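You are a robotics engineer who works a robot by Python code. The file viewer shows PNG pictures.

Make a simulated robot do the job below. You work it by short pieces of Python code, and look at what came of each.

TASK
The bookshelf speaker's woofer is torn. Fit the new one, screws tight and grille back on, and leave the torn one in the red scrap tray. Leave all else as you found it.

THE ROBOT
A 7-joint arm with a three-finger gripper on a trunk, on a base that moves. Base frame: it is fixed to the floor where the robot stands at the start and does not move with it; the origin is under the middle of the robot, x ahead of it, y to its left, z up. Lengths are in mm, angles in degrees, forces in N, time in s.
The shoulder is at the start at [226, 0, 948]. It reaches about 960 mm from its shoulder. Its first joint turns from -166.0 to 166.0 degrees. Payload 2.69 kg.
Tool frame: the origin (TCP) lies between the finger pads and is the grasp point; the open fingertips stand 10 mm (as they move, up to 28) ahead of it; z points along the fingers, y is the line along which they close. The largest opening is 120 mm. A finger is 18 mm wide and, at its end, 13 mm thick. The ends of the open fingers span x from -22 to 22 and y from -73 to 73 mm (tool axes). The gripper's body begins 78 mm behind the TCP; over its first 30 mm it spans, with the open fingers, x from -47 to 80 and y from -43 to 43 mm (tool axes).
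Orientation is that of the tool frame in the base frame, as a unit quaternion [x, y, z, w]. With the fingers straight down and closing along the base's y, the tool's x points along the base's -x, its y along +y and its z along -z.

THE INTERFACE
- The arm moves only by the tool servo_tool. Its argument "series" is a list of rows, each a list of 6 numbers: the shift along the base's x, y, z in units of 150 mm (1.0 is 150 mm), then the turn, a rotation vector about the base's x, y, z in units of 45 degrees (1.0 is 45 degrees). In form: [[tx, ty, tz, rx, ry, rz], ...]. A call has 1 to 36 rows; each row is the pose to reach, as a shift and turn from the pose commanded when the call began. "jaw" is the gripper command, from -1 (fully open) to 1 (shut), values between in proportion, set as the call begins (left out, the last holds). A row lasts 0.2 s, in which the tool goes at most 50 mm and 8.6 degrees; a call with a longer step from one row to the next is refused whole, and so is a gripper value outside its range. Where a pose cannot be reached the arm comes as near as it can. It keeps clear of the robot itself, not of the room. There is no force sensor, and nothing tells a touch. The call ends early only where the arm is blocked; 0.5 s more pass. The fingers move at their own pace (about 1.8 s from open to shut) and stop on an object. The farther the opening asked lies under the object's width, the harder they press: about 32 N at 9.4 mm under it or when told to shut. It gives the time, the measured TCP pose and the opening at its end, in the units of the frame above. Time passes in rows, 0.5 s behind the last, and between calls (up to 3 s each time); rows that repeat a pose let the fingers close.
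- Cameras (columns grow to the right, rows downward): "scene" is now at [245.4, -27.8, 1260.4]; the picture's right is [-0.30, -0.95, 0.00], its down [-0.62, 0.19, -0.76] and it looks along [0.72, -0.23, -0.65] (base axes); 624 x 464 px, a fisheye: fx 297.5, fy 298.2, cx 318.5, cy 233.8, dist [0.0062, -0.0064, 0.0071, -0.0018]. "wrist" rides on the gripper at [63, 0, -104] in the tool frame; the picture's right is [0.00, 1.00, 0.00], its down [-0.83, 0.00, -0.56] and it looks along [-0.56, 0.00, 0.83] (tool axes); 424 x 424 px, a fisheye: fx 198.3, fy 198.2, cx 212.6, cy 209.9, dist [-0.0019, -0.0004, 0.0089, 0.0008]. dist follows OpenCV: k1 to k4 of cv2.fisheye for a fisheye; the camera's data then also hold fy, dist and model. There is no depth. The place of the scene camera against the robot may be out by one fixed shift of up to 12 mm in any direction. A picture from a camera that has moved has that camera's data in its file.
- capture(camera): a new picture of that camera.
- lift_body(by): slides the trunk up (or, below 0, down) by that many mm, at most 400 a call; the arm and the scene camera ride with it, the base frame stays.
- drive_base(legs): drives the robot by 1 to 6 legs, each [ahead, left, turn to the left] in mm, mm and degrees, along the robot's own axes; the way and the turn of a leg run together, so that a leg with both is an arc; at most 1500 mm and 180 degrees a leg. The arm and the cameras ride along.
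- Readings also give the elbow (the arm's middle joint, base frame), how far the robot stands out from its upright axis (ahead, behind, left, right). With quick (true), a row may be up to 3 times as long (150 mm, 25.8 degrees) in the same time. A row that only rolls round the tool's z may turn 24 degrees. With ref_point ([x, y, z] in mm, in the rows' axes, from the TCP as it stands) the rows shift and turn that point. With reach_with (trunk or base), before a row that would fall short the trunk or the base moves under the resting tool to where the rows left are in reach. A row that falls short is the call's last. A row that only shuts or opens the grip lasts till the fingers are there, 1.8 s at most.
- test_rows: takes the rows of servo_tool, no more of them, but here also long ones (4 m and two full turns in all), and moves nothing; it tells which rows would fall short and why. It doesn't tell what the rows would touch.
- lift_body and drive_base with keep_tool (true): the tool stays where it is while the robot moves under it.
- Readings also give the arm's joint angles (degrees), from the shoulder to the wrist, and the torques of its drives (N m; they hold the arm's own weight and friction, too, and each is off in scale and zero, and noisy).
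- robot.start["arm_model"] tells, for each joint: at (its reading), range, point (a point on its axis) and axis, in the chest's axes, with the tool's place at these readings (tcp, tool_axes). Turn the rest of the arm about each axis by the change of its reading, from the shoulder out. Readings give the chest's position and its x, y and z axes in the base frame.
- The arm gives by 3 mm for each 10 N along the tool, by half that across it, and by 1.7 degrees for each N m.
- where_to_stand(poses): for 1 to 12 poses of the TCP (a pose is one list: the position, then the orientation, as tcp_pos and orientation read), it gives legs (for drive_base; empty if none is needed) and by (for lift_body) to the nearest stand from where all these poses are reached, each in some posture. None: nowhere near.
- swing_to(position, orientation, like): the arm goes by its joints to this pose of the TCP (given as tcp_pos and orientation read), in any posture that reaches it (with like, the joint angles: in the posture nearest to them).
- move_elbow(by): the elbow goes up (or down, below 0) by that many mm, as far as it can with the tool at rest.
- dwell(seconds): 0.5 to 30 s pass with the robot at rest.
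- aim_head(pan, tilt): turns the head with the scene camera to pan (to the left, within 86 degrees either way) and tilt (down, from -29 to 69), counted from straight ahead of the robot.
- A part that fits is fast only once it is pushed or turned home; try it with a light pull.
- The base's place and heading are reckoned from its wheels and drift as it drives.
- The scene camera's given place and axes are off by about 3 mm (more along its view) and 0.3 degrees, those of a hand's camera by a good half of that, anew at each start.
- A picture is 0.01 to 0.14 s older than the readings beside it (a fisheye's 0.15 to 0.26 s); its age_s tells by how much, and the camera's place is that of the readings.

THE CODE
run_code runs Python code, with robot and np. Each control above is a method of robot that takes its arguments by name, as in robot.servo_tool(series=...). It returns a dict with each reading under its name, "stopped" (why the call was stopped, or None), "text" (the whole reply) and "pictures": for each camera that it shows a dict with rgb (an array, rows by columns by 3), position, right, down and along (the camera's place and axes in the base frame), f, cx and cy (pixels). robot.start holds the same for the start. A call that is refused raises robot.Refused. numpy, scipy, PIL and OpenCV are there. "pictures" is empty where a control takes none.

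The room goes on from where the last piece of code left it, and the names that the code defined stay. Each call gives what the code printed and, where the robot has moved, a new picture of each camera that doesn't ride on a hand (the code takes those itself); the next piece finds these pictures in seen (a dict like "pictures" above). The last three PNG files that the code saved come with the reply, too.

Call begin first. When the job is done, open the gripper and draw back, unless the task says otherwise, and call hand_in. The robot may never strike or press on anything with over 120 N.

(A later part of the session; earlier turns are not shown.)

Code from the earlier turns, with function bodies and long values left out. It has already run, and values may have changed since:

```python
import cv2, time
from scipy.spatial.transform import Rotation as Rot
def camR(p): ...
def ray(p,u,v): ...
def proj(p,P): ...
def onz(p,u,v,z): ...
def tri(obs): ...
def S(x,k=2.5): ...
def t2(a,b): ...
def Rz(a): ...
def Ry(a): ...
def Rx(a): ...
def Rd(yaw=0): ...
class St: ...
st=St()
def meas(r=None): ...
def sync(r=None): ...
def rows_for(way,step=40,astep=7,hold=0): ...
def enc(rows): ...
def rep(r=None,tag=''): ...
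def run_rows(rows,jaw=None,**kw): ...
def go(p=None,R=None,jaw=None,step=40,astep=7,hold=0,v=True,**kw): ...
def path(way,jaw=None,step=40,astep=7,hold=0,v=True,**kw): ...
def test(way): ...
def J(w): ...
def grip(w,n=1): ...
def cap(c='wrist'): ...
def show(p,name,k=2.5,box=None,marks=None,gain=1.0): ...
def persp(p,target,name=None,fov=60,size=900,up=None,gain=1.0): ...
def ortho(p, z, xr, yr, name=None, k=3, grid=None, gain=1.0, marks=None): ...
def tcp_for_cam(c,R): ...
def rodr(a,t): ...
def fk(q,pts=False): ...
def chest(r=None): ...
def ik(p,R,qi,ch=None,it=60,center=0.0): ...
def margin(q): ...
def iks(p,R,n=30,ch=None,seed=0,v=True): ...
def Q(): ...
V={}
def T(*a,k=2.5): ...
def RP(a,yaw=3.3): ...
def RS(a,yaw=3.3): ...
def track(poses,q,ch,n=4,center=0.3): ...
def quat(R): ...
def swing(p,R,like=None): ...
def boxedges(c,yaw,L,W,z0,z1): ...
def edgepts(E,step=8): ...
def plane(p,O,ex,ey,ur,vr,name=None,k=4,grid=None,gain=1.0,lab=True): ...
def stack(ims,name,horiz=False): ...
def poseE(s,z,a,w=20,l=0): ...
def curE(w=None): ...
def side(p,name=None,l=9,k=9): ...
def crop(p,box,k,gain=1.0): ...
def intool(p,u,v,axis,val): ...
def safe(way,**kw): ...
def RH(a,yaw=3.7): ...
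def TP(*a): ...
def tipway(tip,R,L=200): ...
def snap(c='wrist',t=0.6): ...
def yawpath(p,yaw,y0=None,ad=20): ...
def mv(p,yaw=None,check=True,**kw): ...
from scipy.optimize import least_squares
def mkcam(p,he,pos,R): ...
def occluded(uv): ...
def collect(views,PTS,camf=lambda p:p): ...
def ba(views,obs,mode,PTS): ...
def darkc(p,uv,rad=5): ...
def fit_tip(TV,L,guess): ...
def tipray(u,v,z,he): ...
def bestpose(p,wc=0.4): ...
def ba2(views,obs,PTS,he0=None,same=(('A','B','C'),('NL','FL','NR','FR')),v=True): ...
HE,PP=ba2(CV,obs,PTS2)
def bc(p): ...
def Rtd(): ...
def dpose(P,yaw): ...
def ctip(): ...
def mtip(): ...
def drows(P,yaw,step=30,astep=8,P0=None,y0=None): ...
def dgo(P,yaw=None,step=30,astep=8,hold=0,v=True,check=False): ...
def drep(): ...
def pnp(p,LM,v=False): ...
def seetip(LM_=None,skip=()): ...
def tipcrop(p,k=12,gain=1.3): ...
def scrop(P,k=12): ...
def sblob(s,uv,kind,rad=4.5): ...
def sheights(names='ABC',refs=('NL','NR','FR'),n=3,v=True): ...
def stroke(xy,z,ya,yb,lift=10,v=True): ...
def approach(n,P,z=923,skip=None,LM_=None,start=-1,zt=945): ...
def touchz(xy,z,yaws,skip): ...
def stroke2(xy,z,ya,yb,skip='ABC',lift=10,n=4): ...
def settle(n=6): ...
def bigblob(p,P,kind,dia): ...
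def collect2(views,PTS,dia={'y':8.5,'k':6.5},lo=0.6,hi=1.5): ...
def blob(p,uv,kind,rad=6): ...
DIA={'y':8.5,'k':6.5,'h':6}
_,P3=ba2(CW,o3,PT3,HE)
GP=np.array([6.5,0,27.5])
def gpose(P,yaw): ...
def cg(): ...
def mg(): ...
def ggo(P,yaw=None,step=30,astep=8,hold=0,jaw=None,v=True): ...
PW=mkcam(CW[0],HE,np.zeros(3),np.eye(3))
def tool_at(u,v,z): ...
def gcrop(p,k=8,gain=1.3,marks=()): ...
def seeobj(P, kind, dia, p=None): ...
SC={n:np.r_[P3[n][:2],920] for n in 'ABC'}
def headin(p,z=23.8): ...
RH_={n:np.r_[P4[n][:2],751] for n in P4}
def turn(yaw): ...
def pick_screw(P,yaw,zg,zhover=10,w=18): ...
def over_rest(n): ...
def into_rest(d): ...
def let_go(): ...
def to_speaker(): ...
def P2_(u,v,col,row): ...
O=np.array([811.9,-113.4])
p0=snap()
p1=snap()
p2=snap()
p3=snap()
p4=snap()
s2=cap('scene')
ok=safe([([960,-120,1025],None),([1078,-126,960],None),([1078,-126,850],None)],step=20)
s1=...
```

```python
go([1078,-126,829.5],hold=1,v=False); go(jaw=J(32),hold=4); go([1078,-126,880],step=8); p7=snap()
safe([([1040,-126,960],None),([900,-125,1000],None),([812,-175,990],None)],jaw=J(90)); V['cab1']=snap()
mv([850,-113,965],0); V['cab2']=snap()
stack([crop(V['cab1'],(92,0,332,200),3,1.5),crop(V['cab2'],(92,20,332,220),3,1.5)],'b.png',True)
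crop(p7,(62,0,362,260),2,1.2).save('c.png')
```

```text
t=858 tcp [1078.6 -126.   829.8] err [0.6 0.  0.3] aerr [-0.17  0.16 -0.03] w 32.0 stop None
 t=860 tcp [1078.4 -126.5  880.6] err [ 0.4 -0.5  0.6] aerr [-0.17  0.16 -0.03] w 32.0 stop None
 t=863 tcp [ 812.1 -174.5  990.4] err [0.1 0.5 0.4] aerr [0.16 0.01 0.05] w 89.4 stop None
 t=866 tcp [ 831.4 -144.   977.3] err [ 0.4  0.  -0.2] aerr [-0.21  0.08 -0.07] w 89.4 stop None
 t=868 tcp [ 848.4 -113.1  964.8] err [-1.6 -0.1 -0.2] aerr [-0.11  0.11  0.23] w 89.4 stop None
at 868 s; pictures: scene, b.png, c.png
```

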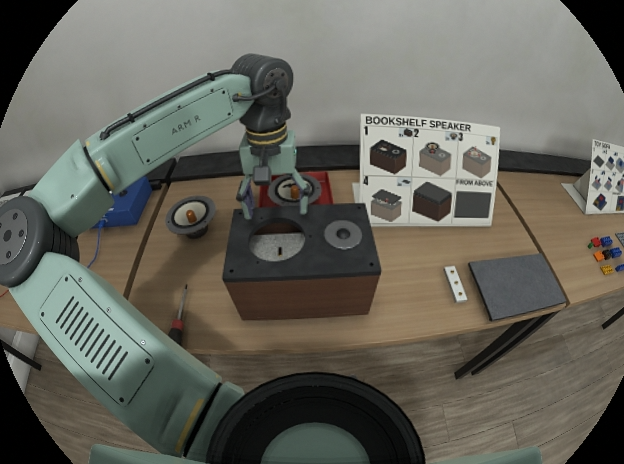

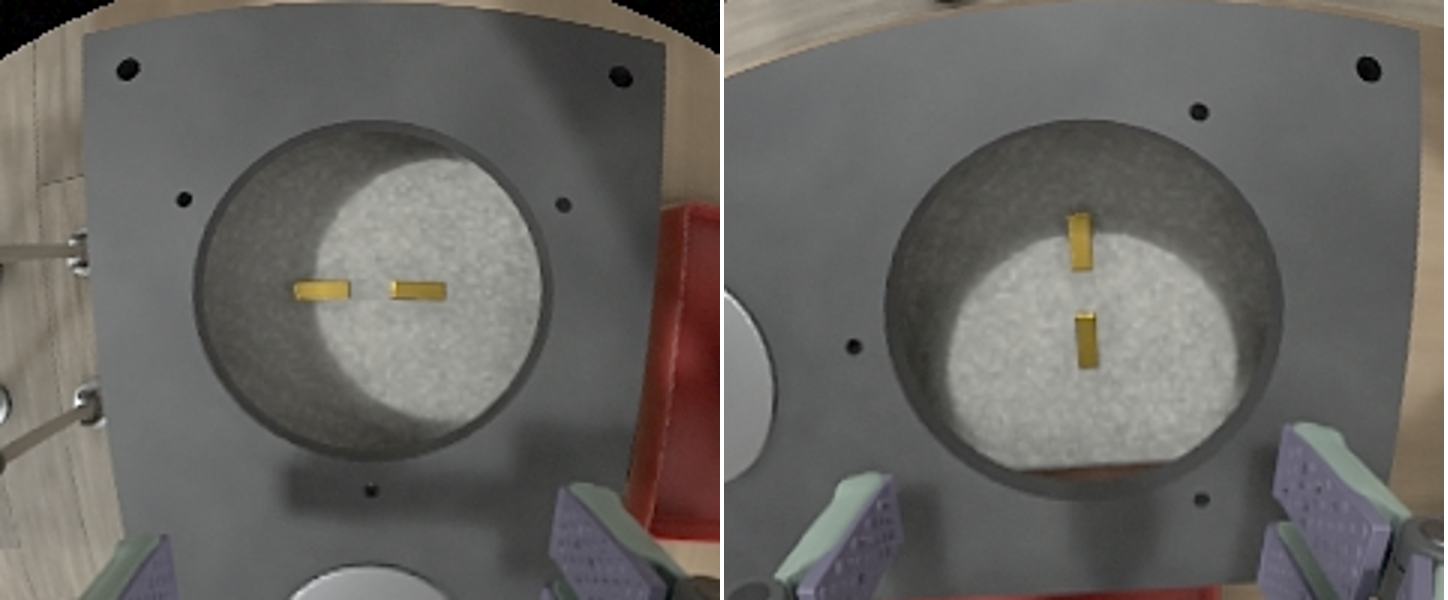

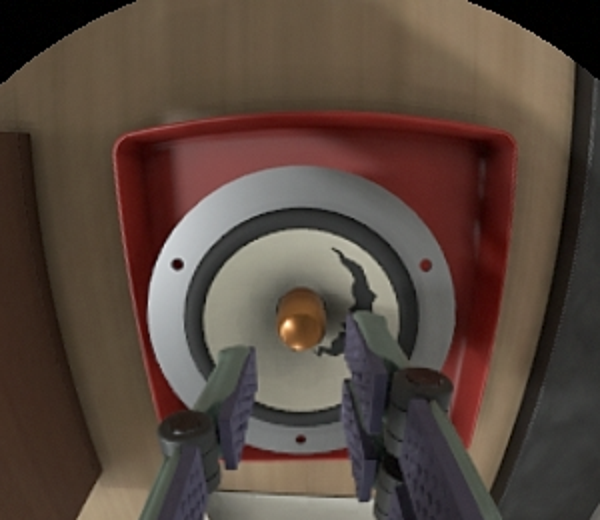

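```python
DIA['h']=4.5
PT5={n:(np.r_[SC[n][:2],909.5],'h') for n in 'ABC'}
PT5.update({n:(P3[n],'k') for n in ['NL','FL','NR','FR']})
mv([790,-113,985],-180,v=False); V['cab3']=snap()
cabv=[V['cab1'],V['cab2'],V['cab3']]
o5=collect2(cabv,PT5,DIA,0.5,1.8); print([(o[0],o[1],round(o[4],2)) for o in o5])
_,P5=ba2(cabv,o5,PT5,HE,same=(('A','B','C','NL','FL','NR','FR'),))
mv([900,60,1000],-121,v=False); NV=[]
for p_,y_ in [([975,115,900],-121),([1010,150,880],-20),([990,185,880],100)]:
    mv(p_,y_,jaw=J(100),v=False); NV.append(snap()); rep(); print(Q(),st.r['elbow'])
stack([ortho(bc(p),807,(910,1090),(70,250),k=3,grid=20,gain=1.2) for p in NV],'b.png',True)
```

```text
[(0, 'A', np.float64(1.37)), (0, 'B', np.float64(1.49)), (0, 'C', np.float64(1.18)), (0, 'NL', np.float64(1.49)), (0, 'FL', np.float64(1.48)), (0, 'NR', np.float64(0.69)), (0, 'FR', np.float64(0.68)), (1, 'A', np.float64(1.52)), (1, 'B', np.float64(1.26)), (1, 'C', np.float64(1.24)), (1, 'NL', np.float64(1.43)), (1, 'FR', np.float64(0.69)), (2, 'A', np.float64(1.17)), (2, 'B', np.float64(0.77)), (2, 'C', np.float64(1.71)), (2, 'NL', np.float64(0.6)), (2, 'FL', np.float64(1.38)), (2, 'NR', np.float64(0.83))]
rms px 0.18 he [ 1.18  1.17  0.11 -0.09  0.06  0.01] sd [0.01 0.01 0.01 0.01 0.01 0.01]
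   A [753.78 -85.2  909.54] [0.62 0.38 1.57]
   B [865.07 -77.36 909.36] [0.53 0.43 1.57]
   C [ 816.38 -177.67  909.17] [0.28 0.64 1.57]
   NL [733.63 -40.26 909.92] [0.8  0.72 1.59]
   FL [878.91 -30.04 909.36] [0.64 0.81 1.59]
   NR [ 750.1  -286.83  909.67] [0.69 1.6  1.59]
   FR [ 895.84 -276.63  909.6 ] [0.82 1.52 1.59]
 t=880 tcp [975.6 114.3 900.3] err [ 0.6 -0.7  0.3] aerr [-0.06  0.1   0.08] w 99.7 stop None
[-63.8 100.2  88.4  68.4 -99.1 -95.2 116.1] [615.8, 110.4, 1101.3]
 t=884 tcp [1010.6  149.4  880.5] err [ 0.6 -0.6  0.5] aerr [-0.13 -0.09  0.08] w 99.7 stop None
[-56.4  99.2  93.5  51.7 -99.6 -92.9  25. ] [656.6, 83.7, 1094.2]
 t=889 tcp [991.4 184.6 881.2] err [ 1.4 -0.4  1.2] aerr [0.   0.   0.07] w 99.7 stop None
[ -58.8  102.6  100.6   50.8 -106.4  -89.9  -90.5] [639.4, 92.2, 1107.5]
at 889 s; pictures: scene, b.png
```

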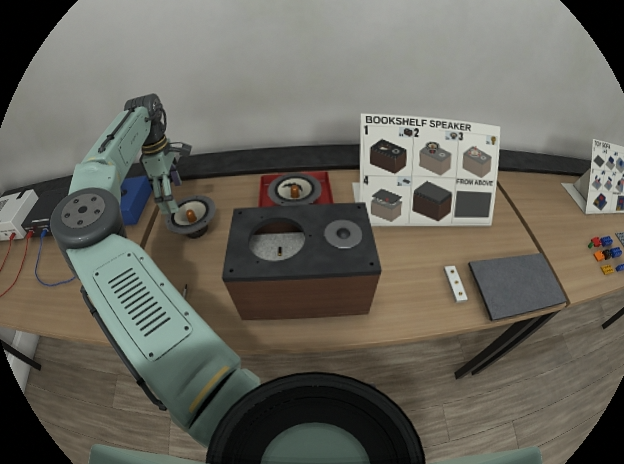

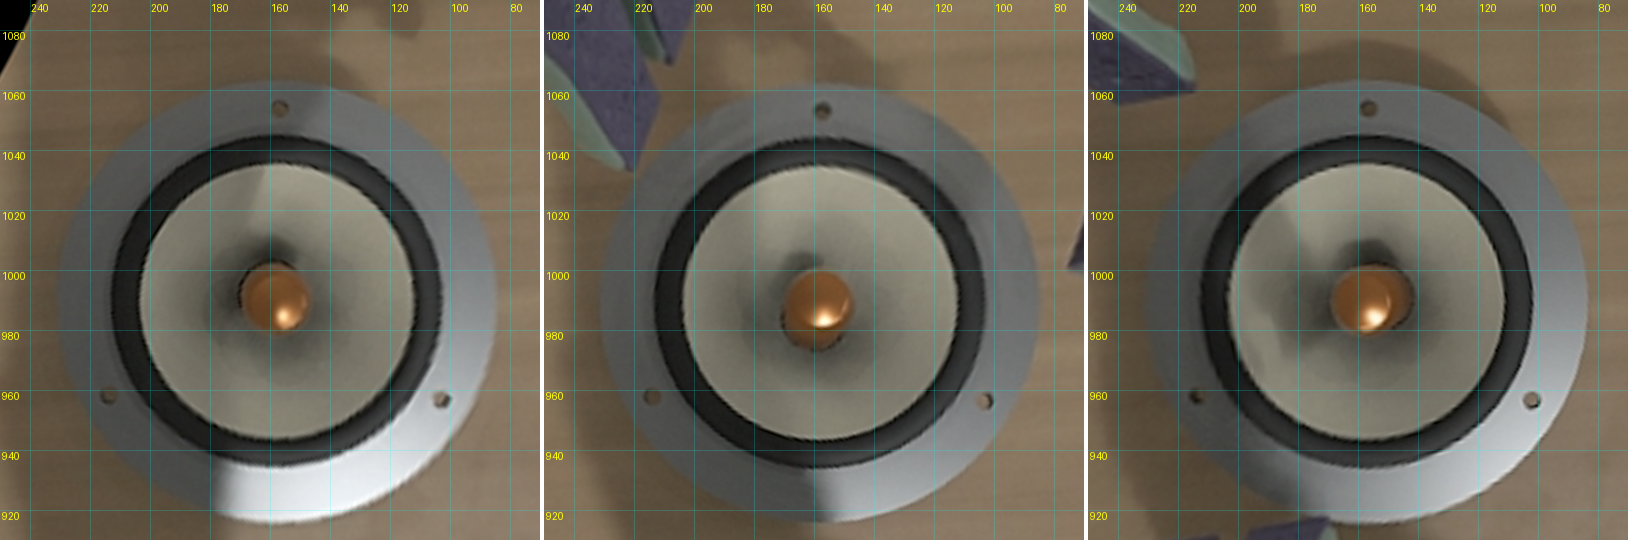

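```python
N0=np.array([989.5,157.6])
mv([990,158,885],-120.8,jaw=J(31),v=False)
go([*N0,850],step=10,v=False); go([*N0,838],step=4,hold=1); q0_=snap()
def rimfit(p,zt=None,v=True):
    # holes and inner edge of the surround -> woofer's centre, height and turn in the tool frame
    g=p['rgb'].astype(float).mean(2); x=np.array([0,0,20.6 if zt is None else zt,0,0.])
    for it in range(3):
        pts=[]; Rm=Rot.from_rotvec(np.radians([x[3],x[4],0])).as_matrix()
        for a in np.radians(np.arange(-88,89,4)):
            rr=np.arange(41,50.01,0.25); P=x[:3]+(np.c_[rr*np.cos(a),rr*np.sin(a),0*rr])@Rm.T
            uv=proj(PW,P).astype(np.float32); s=cv2.remap(g.astype(np.float32),uv[None,:,0],uv[None,:,1],cv2.INTER_CUBIC)[0]
            hi,lo=s[:6].mean(),s.min()
            if hi-lo<25: continue
            k=np.argmax(s<(hi+lo)/2)
            if k<3: continue
            t=k-1+(s[k-1]-(hi+lo)/2)/(s[k-1]-s[k]); pts.append(uv[0]+(uv[-1]-uv[0])*0+np.array([np.interp(t,np.arange(len(rr)),uv[:,j]) for j in (0,1)])-uv[0])
        D=np.array([ray(PW,*u) for u in pts]); o=PW['position']
        def f(y):
            t=(y[2]-o[2])/D[:,2]; X=o+D*t[:,None]; return np.hypot(X[:,0]-y[0],X[:,1]-y[1])-RCONE
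        s_=least_squares(f,x[:3],loss='soft_l1',f_scale=0.2); x[:3]=s_.x
    if v: print('cone edge centre',x[:3],'rms %.2f'%np.sqrt((s_.fun**2).mean()),len(pts))
    return x[:3]
RCONE=45.7
print('old, seated grip:'); ref_old=rimfit(V['og']); print('old, 10 above:'); rimfit(p0,30.6); print('new, 10 above:'); rimfit(q0_,30.6)
stack([crop(p,(92,20,332,240),2.8,1.2) for p in (p0,q0_)],'b.png',True)
```

```text
t=899 tcp [989.3 157.  838.8] err [-0.2 -0.6  0.8] aerr [0.   0.   0.13] w 30.7 stop None
old, seated grip:
cone edge centre [ 0.29  0.84 20.3 ] rms 0.08 44
old, 10 above:
cone edge centre [ 0.53  0.52 30.03] rms 0.07 45
new, 10 above:
cone edge centre [ 1.06  0.6  31.06] rms 0.07 45
at 900 s; pictures: scene, b.png
```

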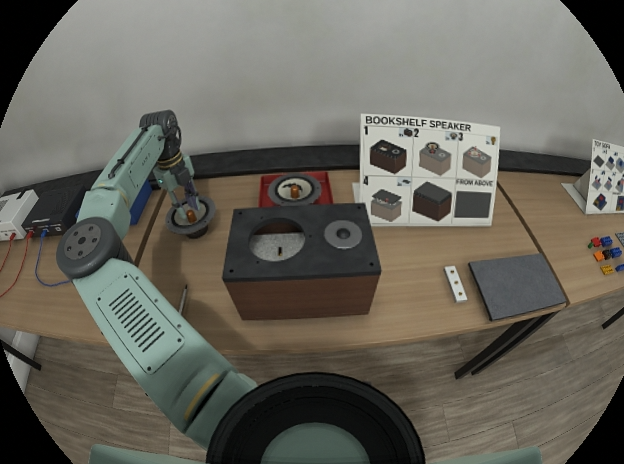

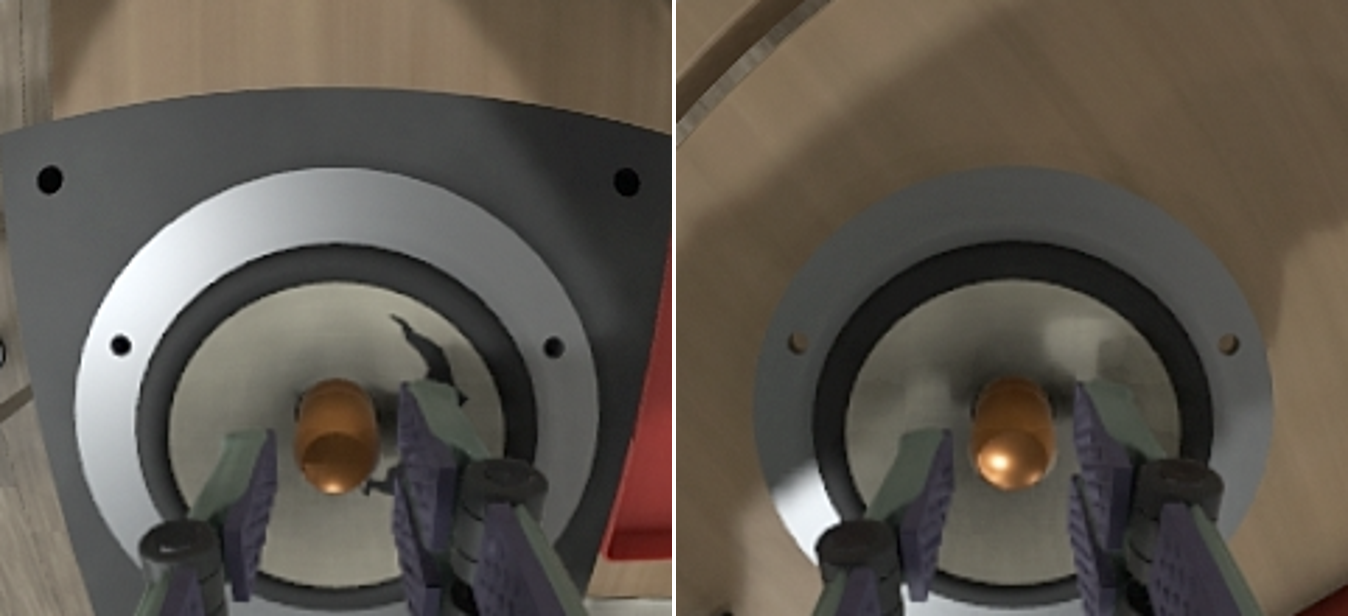

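```python
xy=N0+(st.cR@[0.6,0,0])[:2]
go([*xy,827.6],step=3,hold=1); print(st.r['joint torques']); q1_=snap(); rimfit(q1_)
go(jaw=J(26),hold=2,v=False); go(jaw=1,hold=4); q2_=snap(); rimfit(q2_)
go([*xy,840],step=3,hold=1); q3_=snap(); rimfit(q3_); print(st.r['joint torques'])
safe([([*xy,900],None),([950,110,1000],None),([920,20,1110],None)],step=20)
ims=[]
for y_ in [-121,-31,59,-31]:
    mv(st.cp,y_,astep=8,v=False); s=cap('scene'); uv=proj(s,st.cp-[0,0,50]).astype(int); ims.append(crop(s,(uv[0]-50,uv[1]-40,uv[0]+50,uv[1]+35),5,1.7))
stack([stack(ims[:2],None,True),stack(ims[2:],None,True)],'b.png'); rimfit(snap())
```

```text
t=901 tcp [988.6 158.8 827.9] err [-1.21  0.68  0.3 ] aerr [ 0.06 -0.1   0.13] w 30.7 stop None
[-0.23, 29.28, -6.65, 1.79, -0.36, 0.12, 0.02]
cone edge centre [ 0.72  0.46 21.37] rms 0.08 44
 t=904 tcp [988.6 158.7 827.9] err [-1.21  0.58  0.3 ] aerr [0.1  0.06 0.13] w 23.0 stop None
cone edge centre [ 0.73  0.87 21.53] rms 0.07 44
 t=906 tcp [989.4 157.7 840.3] err [-0.41 -0.42  0.3 ] aerr [0.1  0.06 0.13] w 23.0 stop None
cone edge centre [ 0.72  0.88 21.5 ] rms 0.07 44
[0.16, 34.08, -7.87, 0.2, -0.29, 0.03, 0.09]
 t=911 tcp [ 920.2   19.7 1111.7] err [ 0.2 -0.3  1.7] aerr [0.1  0.06 0.13] w 23.0 stop None
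cone edge centre [ 0.67  0.86 21.55] rms 0.07 44
at 922 s; pictures: scene, b.png
```

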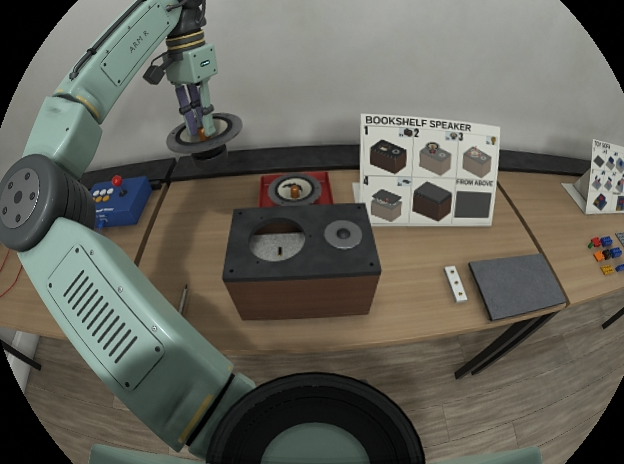

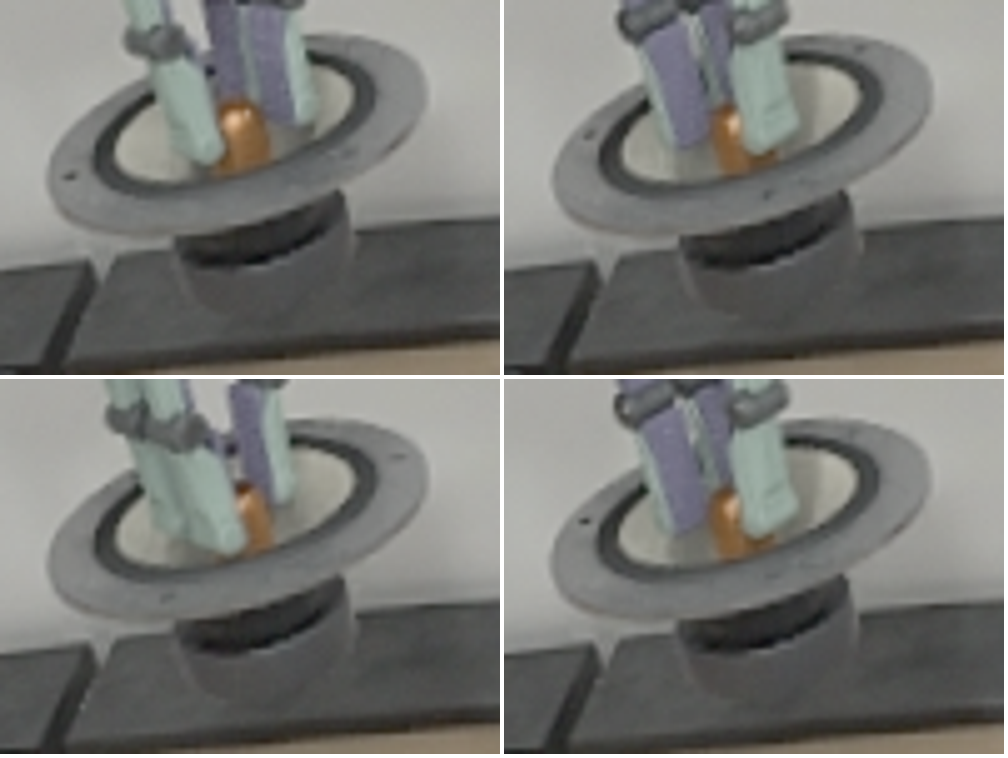

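```python
def edgeblob(p,P,dia,k=8):
    # centre of a hole from its outline, in the tool frame at height P[2]
    g=p['rgb'].astype(np.float32).mean(2); c=np.array(P[:2],float)
    for it in range(4):
        pts=[]
        for a in np.radians(np.arange(0,360,12)):
            rr=np.arange(dia/2-1.6,dia/2+2.21,0.1); X=np.c_[c[0]+rr*np.cos(a),c[1]+rr*np.sin(a),0*rr+P[2]]
            uv=proj(PW,X).astype(np.float32); s=cv2.remap(g,uv[None,:,0],uv[None,:,1],cv2.INTER_CUBIC)[0]
            hi=s[-5:].mean(); d=np.abs(s-hi); m=d.max()
            if m<8: continue
            j=np.where(d>m/2)[0][-1]
            if j>=len(rr)-3: continue
            pts.append(X[j,:2]+(X[j+1,:2]-X[j,:2])*(d[j]-m/2)/(d[j]-d[j+1]))
        pts=np.array(pts)
        if len(pts)<10: return None
        s_=least_squares(lambda y:np.hypot(*(pts-y[:2]).T)-y[2],[*c,dia/2],loss='soft_l1',f_scale=0.15); c=s_.x[:2]
    return np.r_[c,s_.x[2]*2]
SOCK=145.6
def rel(p,zt=None,v=True):
    c=rimfit(p,zt,False); zr=c[2]+0.3
    hs=[edgeblob(p,[c[0]+32.2,c[1]+s*55.8,zr],5.5) for s in (-1,1)]
    pos,R=bestpose(p); sk=[R.T@(P5[n]-pos) for n in ('NL','FL')]; zs=np.mean([s[2] for s in sk])
    for it in range(2):
        es=[edgeblob(p,[s[0],s[1],zs],7) for s in sk]
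        rays=[ray(PW,*proj(PW,[e[0],e[1],zs])) for e in es]
        sep=np.linalg.norm(es[0][:2]-es[1][:2]); zs=PW['position'][2]+(zs-PW['position'][2])*SOCK/sep
        sk=[PW['position']+r*(zs-PW['position'][2])/r[2] for r in rays]
    m=(sk[0]+sk[1])/2; e=(sk[1]-sk[0])[:2]; e/=np.linalg.norm(e); n=np.array([e[1],-e[0]])
    hv=(hs[1]-hs[0])[:2]; hm=(hs[0]+hs[1])[:2]/2
    out=dict(cx=(c[:2]-m[:2])@n,cy=(c[:2]-m[:2])@e,hx=(hm-m[:2])@n,hy=(hm-m[:2])@e,turn=np.degrees(np.arctan2(hv@n,hv@e)),gap=zs-c[2],hsep=np.linalg.norm(hv),hd=(hs[0][2]+hs[1][2])/2)
    if v: print({k:round(float(x),2) for k,x in out.items()})
    return out
REF=[rel(p,z) for p,z in ((V['og'],20.6),(p1,20.6),(p0,30.6))]
mv([900,-20,1060],-86.1,step=20,v=False); safe([([*O,1050],None)],step=20)
xy=O-(st.cR@[0.4,0,0])[:2]
go([*xy,1000],step=10,v=False); go([*xy,960],step=8,hold=1); print(st.r['joint torques'])
go([*xy,943],step=4,hold=1); print(st.r['joint torques'])
q4_=snap(); r_=rel(q4_)
stack([crop(p,(92,20,332,240),2.8,1.2) for p in (V['og'],q4_)],'b.png',True)
```

```text
{'cx': -78.32, 'cy': 0.06, 'hx': -46.38, 'hy': 0.15, 'turn': -0.11, 'gap': 4.81, 'hsep': 110.93, 'hd': 5.59}
{'cx': -78.35, 'cy': -0.21, 'hx': -46.39, 'hy': -0.14, 'turn': -0.12, 'gap': 4.69, 'hsep': 111.03, 'hd': 5.53}
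{'cx': -78.34, 'cy': -0.22, 'hx': -46.3, 'hy': -0.09, 'turn': -0.09, 'gap': 4.89, 'hsep': 110.9, 'hd': 5.59}
 t=926 tcp [ 811.  -113.8 1050.2] err [-0.9 -0.4  0.2] aerr [0.16 0.01 0.23] w 23.0 stop None
 t=930 tcp [ 811.6 -115.   960.5] err [-0.33 -1.2   0.5 ] aerr [0.16 0.01 0.23] w 23.0 stop None
[1.09, 18.56, -8.04, -3.78, -0.29, 0.08, 0.04]
 t=931 tcp [ 812.6 -113.4  942.5] err [ 0.67  0.4  -0.5 ] aerr [0.08 0.08 0.31] w 23.0 stop None
[0.99, 18.42, -8.45, -3.22, -0.36, 0.03, 0.14]
{'cx': -78.49, 'cy': 0.92, 'hx': -46.55, 'hy': 0.73, 'turn': 0.22, 'gap': 11.51, 'hsep': 111.09, 'hd': 5.58}
at 932 s; pictures: scene, b.png
```

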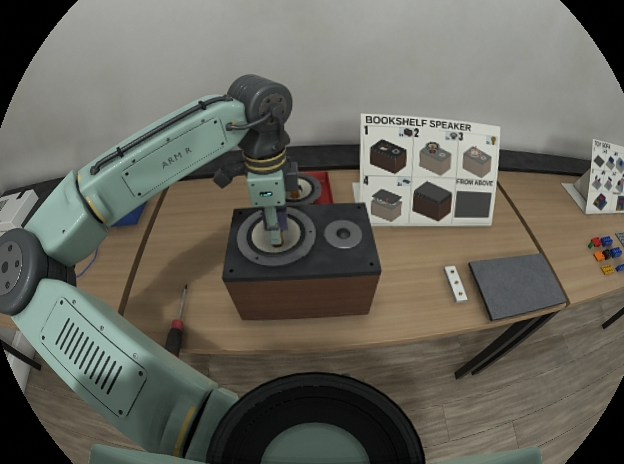

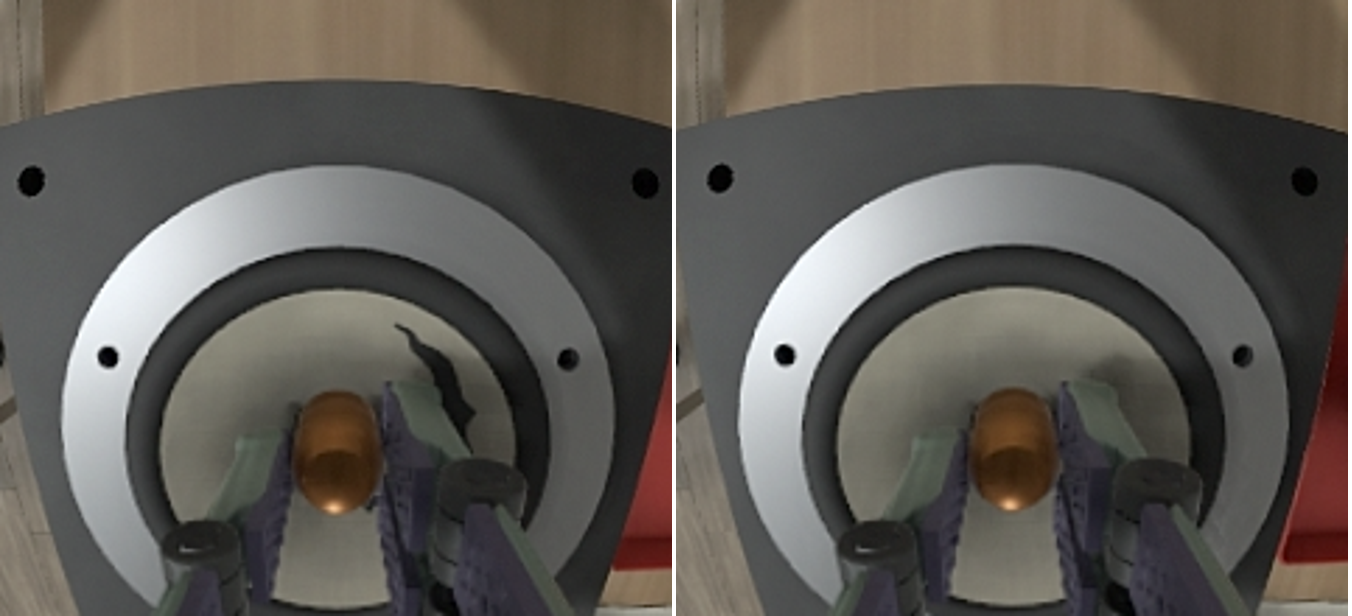

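```python
def corr(r_,dz,g=1.0):
    d=st.cR@[(-78.35-r_['cx'])*g,(-0.2-r_['cy'])*g,0]; st.yaw+=(-0.11-r_['turn'])*g
    go(st.cp+[d[0],d[1],dz],Rd(st.yaw),step=2,hold=2); print(st.r['joint torques'][1]); return rel(snap())
r_=corr(r_,-3); r_=corr(r_,-2,0.8); r_=corr(r_,-1,0.8)
```

```text
t=932 tcp [ 811.3 -115.5  939.7] err [ 0.5  -1.77 -0.3 ] aerr [ 0.08  0.08 -0.  ] w 23.0 stop None
18.85
{'cx': -78.44, 'cy': -0.69, 'hx': -46.48, 'hy': -0.61, 'turn': -0.27, 'gap': 8.83, 'hsep': 111.04, 'hd': 5.56}
 t=934 tcp [ 810.1 -114.1  939.7] err [-1.08 -0.47  1.7 ] aerr [ 0.24  0.09 -0.13] w 23.0 stop None
18.82
{'cx': -78.29, 'cy': -0.28, 'hx': -46.32, 'hy': -0.19, 'turn': -0.25, 'gap': 7.14, 'hsep': 111.06, 'hd': 5.58}
 t=935 tcp [ 811.7 -113.6  937.6] err [0.45 0.08 0.6 ] aerr [ 0.32  0.17 -0.25] w 23.0 stop None
18.61
{'cx': -78.31, 'cy': -0.0, 'hx': -46.35, 'hy': 0.08, 'turn': -0.26, 'gap': 5.98, 'hsep': 111.07, 'hd': 5.57}
at 936 s; pictures: scene
```

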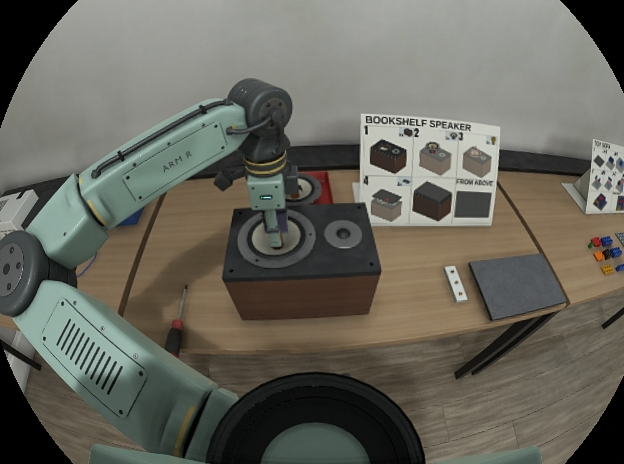

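```python
r_=corr(r_,-1.5,0.7)
go(st.cp+[0,0,-3],step=1.5,hold=2); print(st.r['joint torques'][1]); r_=rel(snap())
go(st.cp+[0,0,-2],step=1.5,hold=2); print(st.r['joint torques'][1]); r_=rel(snap())
```

```text
t=936 tcp [ 810.3 -114.4  936.6] err [-0.82 -0.69  1.1 ] aerr [ 0.16  0.01 -0.19] w 23.0 stop None
18.68
{'cx': -78.24, 'cy': 0.28, 'hx': -46.26, 'hy': 0.35, 'turn': -0.19, 'gap': 4.93, 'hsep': 111.08, 'hd': 5.57}
 t=938 tcp [ 810.2 -114.4  936.5] err [-0.92 -0.69  4.  ] aerr [ 0.17 -0.16 -0.35] w 23.0 stop None
16.92
{'cx': -78.23, 'cy': 0.29, 'hx': -46.27, 'hy': 0.37, 'turn': -0.17, 'gap': 4.93, 'hsep': 111.04, 'hd': 5.58}
 t=940 tcp [ 810.2 -114.4  936.5] err [-0.92 -0.69  6.  ] aerr [ 0.09 -0.24 -0.35] w 23.0 stop None
15.96
{'cx': -78.22, 'cy': 0.3, 'hx': -46.26, 'hy': 0.37, 'turn': -0.16, 'gap': 4.94, 'hsep': 111.03, 'hd': 5.6}
at 940 s; pictures: scene
```

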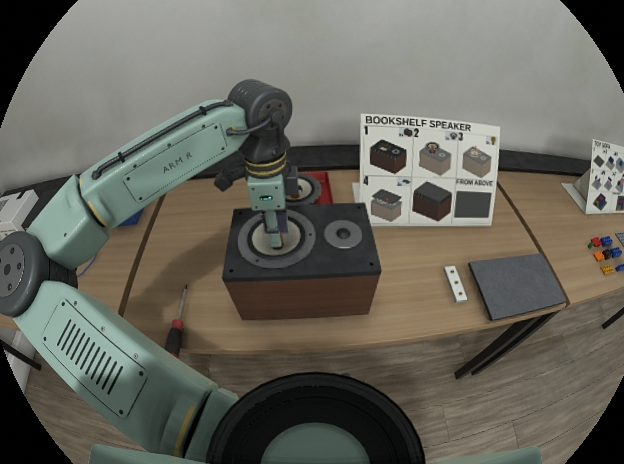

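```python
d=st.cR@[0,-0.3,0]
go(st.cp+[d[0],d[1],3.8],step=2,hold=2); r_=rel(snap())
go(jaw=J(30),hold=4); r_=rel(snap())
go(st.cp+[0,0,12],step=4,hold=1); r_=rel(snap(),32)
go(st.cp+[0,0,30],step=10,v=False); go(jaw=J(70),v=False)
ims=[]
for n,y_ in [('C',-117),('B',3),('A',100)]:
    turn(y_); R=Rd(y_); H=P5[n][:2]; go(np.r_[H-(R@[63,0,0])[:2],965],v=False); p=snap(); V['hole'+n]=p
    ims.append(ortho(bc(p),914.4,(H[0]-9,H[0]+9),(H[1]-9,H[1]+9),k=22,gain=1.8,marks=[H]))
stack(ims,'b.png',True)
```

```text
t=941 tcp [ 812.4 -113.3  937.2] err [1.58 0.43 2.9 ] aerr [ 0.25 -0.23 -0.35] w 23.0 stop None
{'cx': -78.18, 'cy': -0.23, 'hx': -46.2, 'hy': -0.22, 'turn': -0.09, 'gap': 4.93, 'hsep': 111.05, 'hd': 5.57}
 t=943 tcp [ 811.5 -112.5  934.9] err [0.68 1.23 0.6 ] aerr [0.16 0.01 0.22] w 30.2 stop None
{'cx': -78.18, 'cy': -0.33, 'hx': -46.19, 'hy': -0.36, 'turn': -0.05, 'gap': 4.93, 'hsep': 110.97, 'hd': 5.59}
 t=944 tcp [ 810.6 -113.3  946.7] err [-0.22  0.43  0.4 ] aerr [ 0.17 -0.16  0.38] w 30.2 stop None
{'cx': -78.13, 'cy': -0.34, 'hx': -46.14, 'hy': -0.34, 'turn': -0.02, 'gap': 5.22, 'hsep': 110.78, 'hd': 5.6}
at 957 s; pictures: scene, b.png
```

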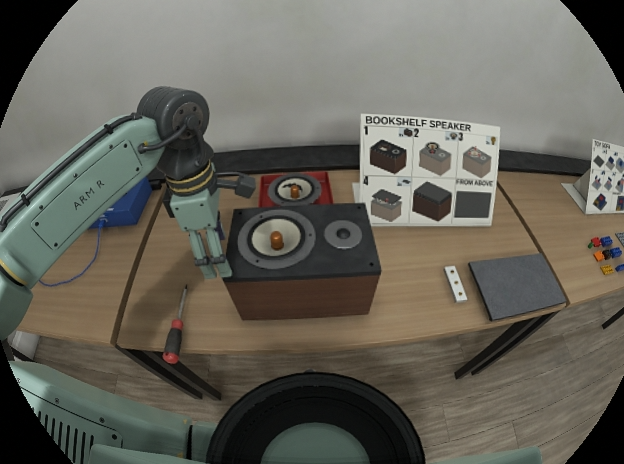

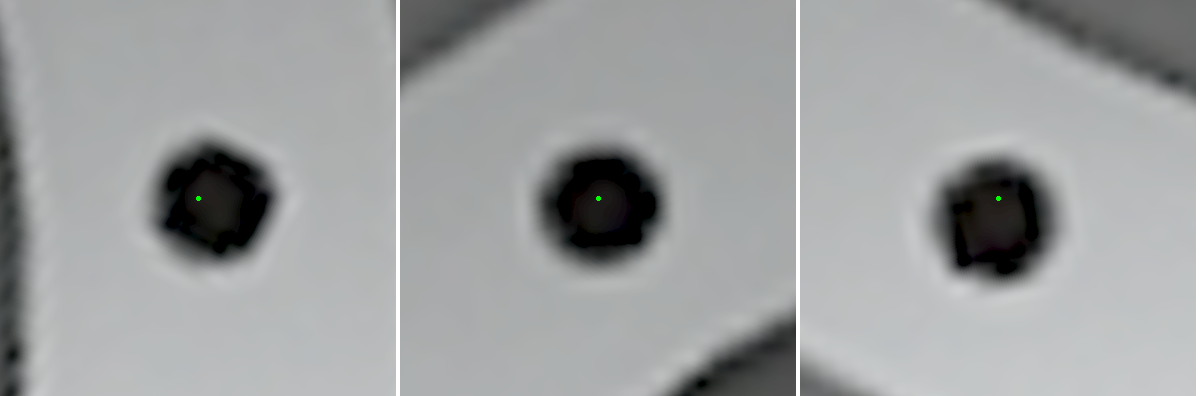

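```python
go(st.cp+[0,0,25],jaw=J(18),v=False)
def to_rest(n):
    ggo([*cg()[:2],960],v=False); turn(-86); ggo([815,-430,960],v=False); ggo([*RH_[n][:2],880],v=False)
    ggo([*RH_[n][:2],790],v=False); ggo([*RH_[n][:2],764],step=8,hold=1,v=False)
    d,p=seeobj(np.r_[RH_[n][:2],753],'y',8.8); return d,p
d,p=to_rest('R1'); xy=cg()[:2]+0.8*d; ims=[gcrop(p,6,marks=[[6.5,0,38.5]])]
for z in [755,752,750,748.5,747]:
    ggo([*xy,z],step=3,hold=1,v=False); p=snap(); pos,R=bestpose(p,0); print(z,'  z %.1f'%(pos+R@GP)[2], st.r['joint torques'][1],st.r['grip_width'],headin(p,25.5)); 
ims.append(gcrop(p,6,marks=[[6.5,0,25.5]])); stack(ims,'b.png',True)
ggo([*xy,752],step=3,hold=1)
```

```text
seen [ 772.54 -532.99  753.  ] fill 0.92 minus pinch [0.12 0.69] pinch-cmd [ 0.16 -0.92  0.59]
755   z 755.4 21.3 17.6 [ 8.13 -0.34 25.5 ]
752   z 752.7 20.84 17.6 [ 6.79 -0.2  25.5 ]
750   z 752.7 19.75 17.6 [ 6.78 -0.22 25.5 ]
748.5   z 752.7 19.02 17.6 [ 6.77 -0.22 25.5 ]
747   z 752.7 17.26 17.6 [ 6.75 -0.2  25.5 ]
t=976 cmd [ 772.36 -532.21  752.  ] yaw -86 d [ 0.44 -1.54  1.09] w 17.6 q7 -12 tq2 20.7
at 976 s; pictures: scene, b.png
```

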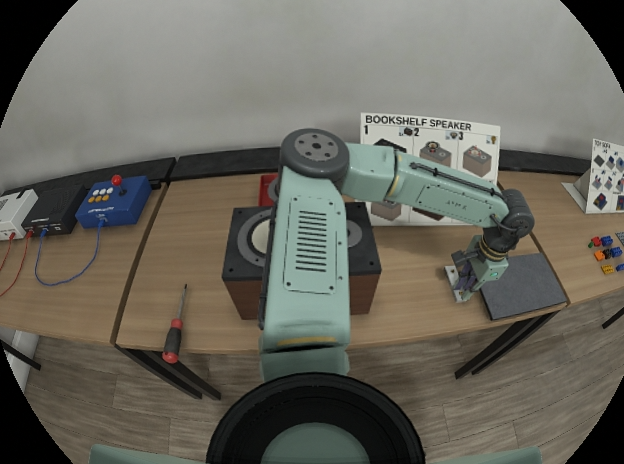

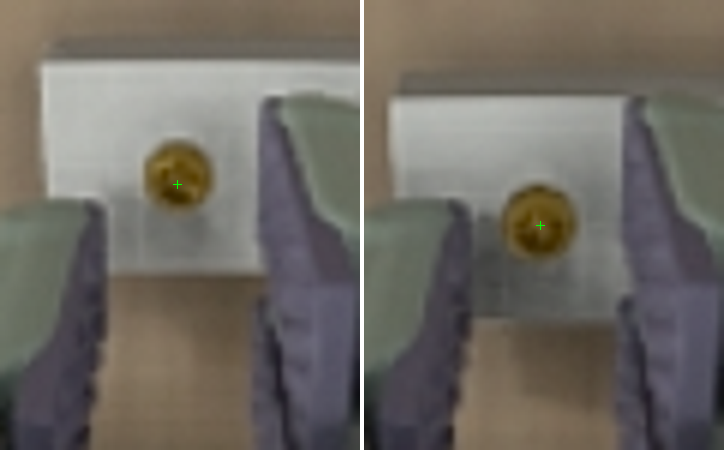

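```python
def pinch_lift():
    ggo(cg(),jaw=J(12),hold=2,v=False); ggo(cg(),jaw=J(3),hold=4); p1=snap()
    ggo(cg()+[0,0,4],step=1.5,hold=1,v=False); ggo(cg()+[0,0,24],step=4,hold=1); p2=snap()
    print('head in tool',headin(p1,25.5),headin(p2,25.5))
    return p1,p2
def headfit(p,z=25.5):
    # head centre from its outline, leaving out the sector where the shank shows
    a=p['rgb'].astype(np.float32); s=((a[...,0]+a[...,1])/2-a[...,2])/(a.max(2)+20); c=headin(p,z)[:2]
    for it in range(3):
        pts=[]
        for t in np.radians(np.arange(35,326,10)):
            rr=np.arange(2.5,6.5,0.1); X=np.c_[c[0]+rr*np.cos(t),c[1]+rr*np.sin(t),0*rr+z]
            uv=proj(PW,X).astype(np.float32); q=cv2.remap(s,uv[None,:,0],uv[None,:,1],cv2.INTER_LINEAR)[0]
            m=(q[:8].mean()+q[-5:].mean())/2; j=np.where(q>m)[0]
            if len(j)==0 or j[-1]>=len(rr)-1: continue
            pts.append(X[j[-1],:2])
        pts=np.array(pts); s_=least_squares(lambda y:np.hypot(*(pts-y[:2]).T)-y[2],[*c,4.4],loss='soft_l1',f_scale=0.2); c=s_.x[:2]
    return np.r_[c,z]
def over_hole(n,yaw):
    ggo([*cg()[:2],880],v=False); ggo([815,-430,965],v=False); ggo([815,-200,965],v=False); turn(yaw)
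    ggo([*P5[n][:2],960],v=False); ggo([*P5[n][:2],941],step=6,hold=1,v=False)
    return aim(n)
def aim(n):
    p=snap(); h=headfit(p); pos,R=bestpose(p); Ht=R.T@(np.r_[P5[n][:2],914.4]-pos)
    e=edgeblob(p,Ht,5.5); X=pos+R@[e[0],e[1],Ht[2]]; g=pos+R@h
    print('head',h,'hole in tool',e,Ht[2].round(1),'hole',X,'hole-screw',(X-g)[:2])
    return (X-g)[:2],gcrop(p,8,marks=[h,[e[0],e[1],Ht[2]],[h[0],h[1],35.5]])
p1,p2=pinch_lift()
if st.r['grip_width']>7:
    print(headfit(p2)); d,im=over_hole('C',-117)
    stack([gcrop(p1,8),gcrop(p2,8),im],'b.png',True)
```

```text
t=978 cmd [ 772.36 -532.21  752.  ] yaw -86 d [ 0.44 -1.44  1.19] w 8.7 q7 -12 tq2 21.6
t=982 cmd [ 772.36 -532.21  780.  ] yaw -86 d [-0.16 -0.24  0.89] w 8.7 q7 -12 tq2 20.9
head in tool [ 6.63  0.39 25.5 ] [ 6.39  0.47 25.5 ]
[ 6.28  0.41 25.5 ]
head [ 6.43  0.53 25.5 ] hole in tool [ 6.29 -0.93  5.43] 54.3 hole [ 816.01 -177.62  914.4 ] hole-screw [-1.36  0.52]
at 990 s; pictures: scene, b.png
```

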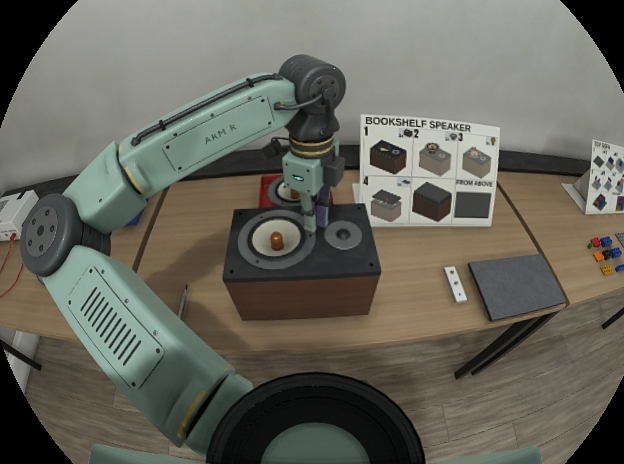

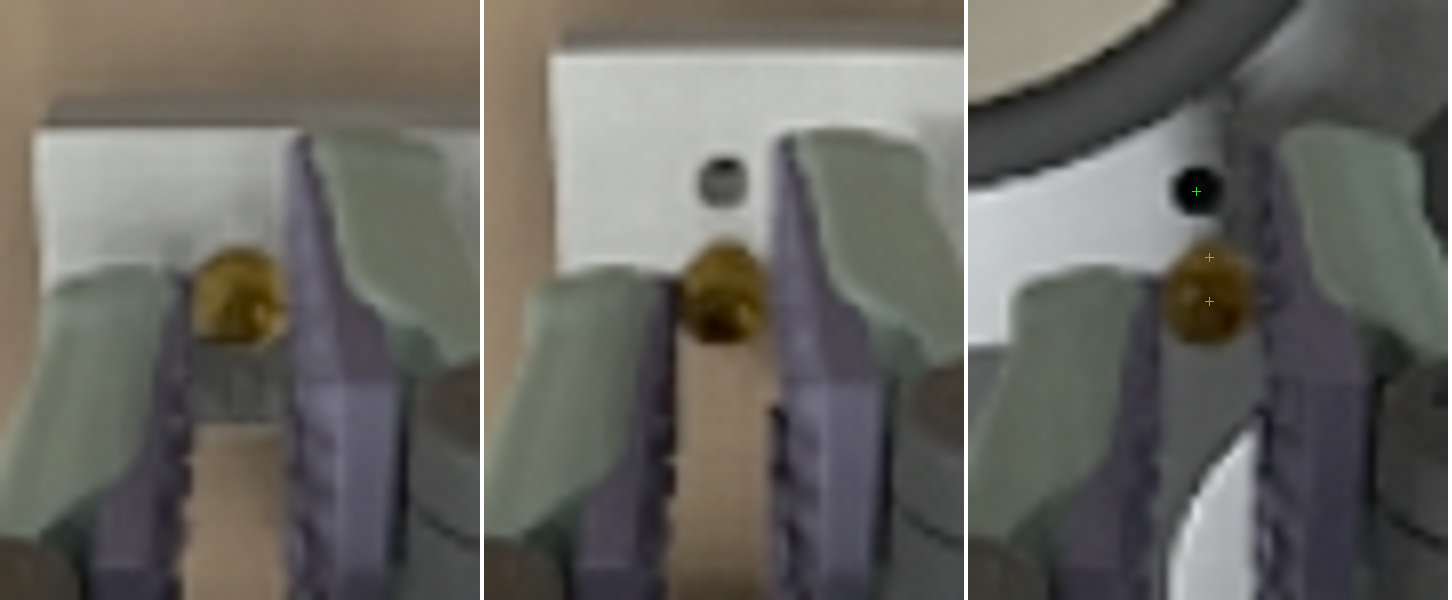

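```python
def insert(n,d):
    ims=[]
    ggo(np.r_[cg()[:2]+d,937],step=2,hold=2,v=False); d,im=aim(n); ims.append(im)
    if np.linalg.norm(d)>0.5:
        ggo(np.r_[cg()[:2]+d,936],step=2,hold=2,v=False); d,im=aim(n)
    xy=cg()[:2]+0.7*d
    for z in [926,922,919.5,917.5,916]:
        ggo([*xy,z],step=2,hold=1,v=False); p=snap(); pos,R=bestpose(p,0); h=headfit(p); zz=(pos+R@GP)[2]
        print('   cmd %.1f z %.1f'%(z,zz), st.r['joint torques'][1],h)
        if z in (926,919.5): ims.append(gcrop(p,6,marks=[h]))
        if zz-z>2.0: print('   stops'); break
    ims.append(gcrop(p,6,marks=[h]))
    return stack(ims,None,True)
insert('C',d).save('b.png')
```

```text
head [ 6.49  0.51 25.5 ] hole in tool [7.59 1.09 5.32] 50.1 hole [ 816.58 -176.94  914.4 ] hole-screw [1.02 0.73]
head [ 6.54  0.54 25.5 ] hole in tool [6.36 0.64 5.26] 49.1 hole [ 815.99 -177.58  914.4 ] hole-screw [ 0.03 -0.22]
   cmd 926.0 z 926.5 17.33 [ 6.51  0.46 25.5 ]
   cmd 922.0 z 922.8 17.54 [ 6.27  0.56 25.5 ]
   cmd 919.5 z 920.1 17.13 [ 6.14  0.62 25.5 ]
   cmd 917.5 z 917.9 17.9 [ 6.28  0.57 25.5 ]
   cmd 916.0 z 917.9 16.75 [ 6.23  0.56 25.5 ]
at 1000 s; pictures: scene, b.png
```

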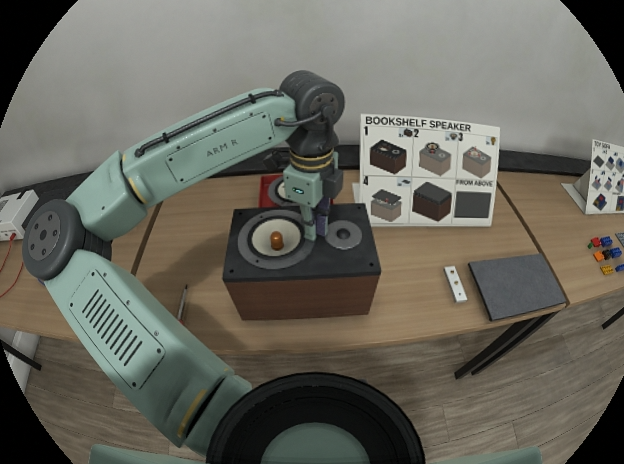

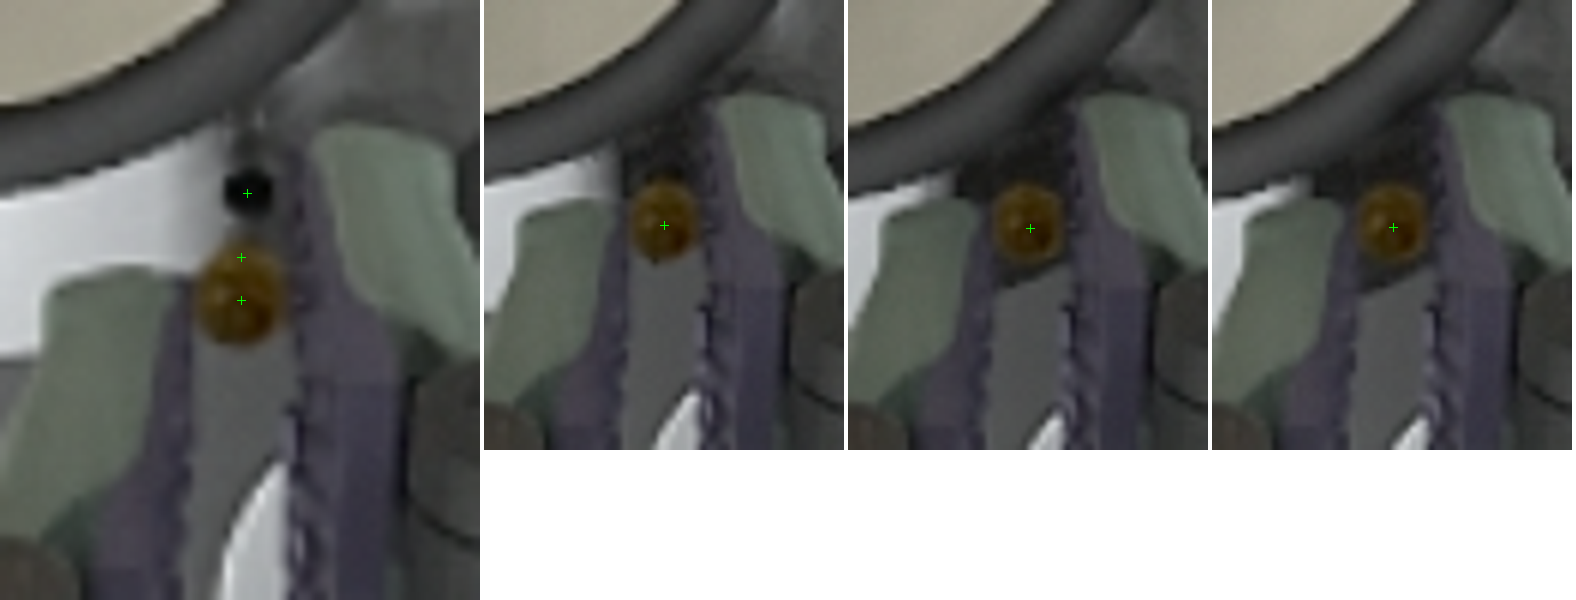

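```python
def release():
    ggo(np.r_[cg()[:2],917.6],hold=1,v=False); ggo(cg(),jaw=J(17),hold=4,v=False); a=snap()
    ggo(cg()+[0,0,13],step=4,hold=1,v=False); b=snap(); ggo(cg()+[0,0,30],v=False)
    return stack([gcrop(a,6),gcrop(b,6)],None,True)
im0=release()
def fetch(n):
    d,p=to_rest(n); xy=cg()[:2]+0.8*d
    ggo([*xy,756],step=3,v=False); ggo([*xy,751.7],step=2,hold=2); print(headin(snap(),25.5))
    return pinch_lift()
p1,p2=fetch('R2')
if st.r['grip_width']>7:
    print(headfit(p2)); d,im=over_hole('B',3)
    stack([im0,stack([gcrop(p1,8),gcrop(p2,8),im],None,True)],'b.png')
```

```text
seen [ 804.1  -530.42  753.  ] fill 0.93 minus pinch [ 0.08 -0.2 ] pinch-cmd [-0.33 -0.04  0.37]
t=1015 cmd [ 804.42 -530.34  751.7 ] yaw -86 d [-0.16 -1.17  0.2 ] w 16.4 q7 -7 tq2 21.4
[ 6.7   0.08 25.5 ]
t=1018 cmd [ 804.42 -530.34  751.7 ] yaw -86 d [ 0.18 -1.21  0.19] w 9.1 q7 -7 tq2 22.1
t=1021 cmd [ 804.42 -530.34  779.7 ] yaw -86 d [ 0.78 -0.61  0.29] w 9.1 q7 -6 tq2 22.4
head in tool [ 6.65  0.38 25.5 ] [ 6.34  0.41 25.5 ]
[ 6.37  0.41 25.5 ]
head [ 5.86  0.41 25.5 ] hole in tool [7.57 0.43 5.41] 54.1 hole [864.56 -76.84 914.4 ] hole-screw [-1.77 -0.07]
at 1031 s; pictures: scene, b.png
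```

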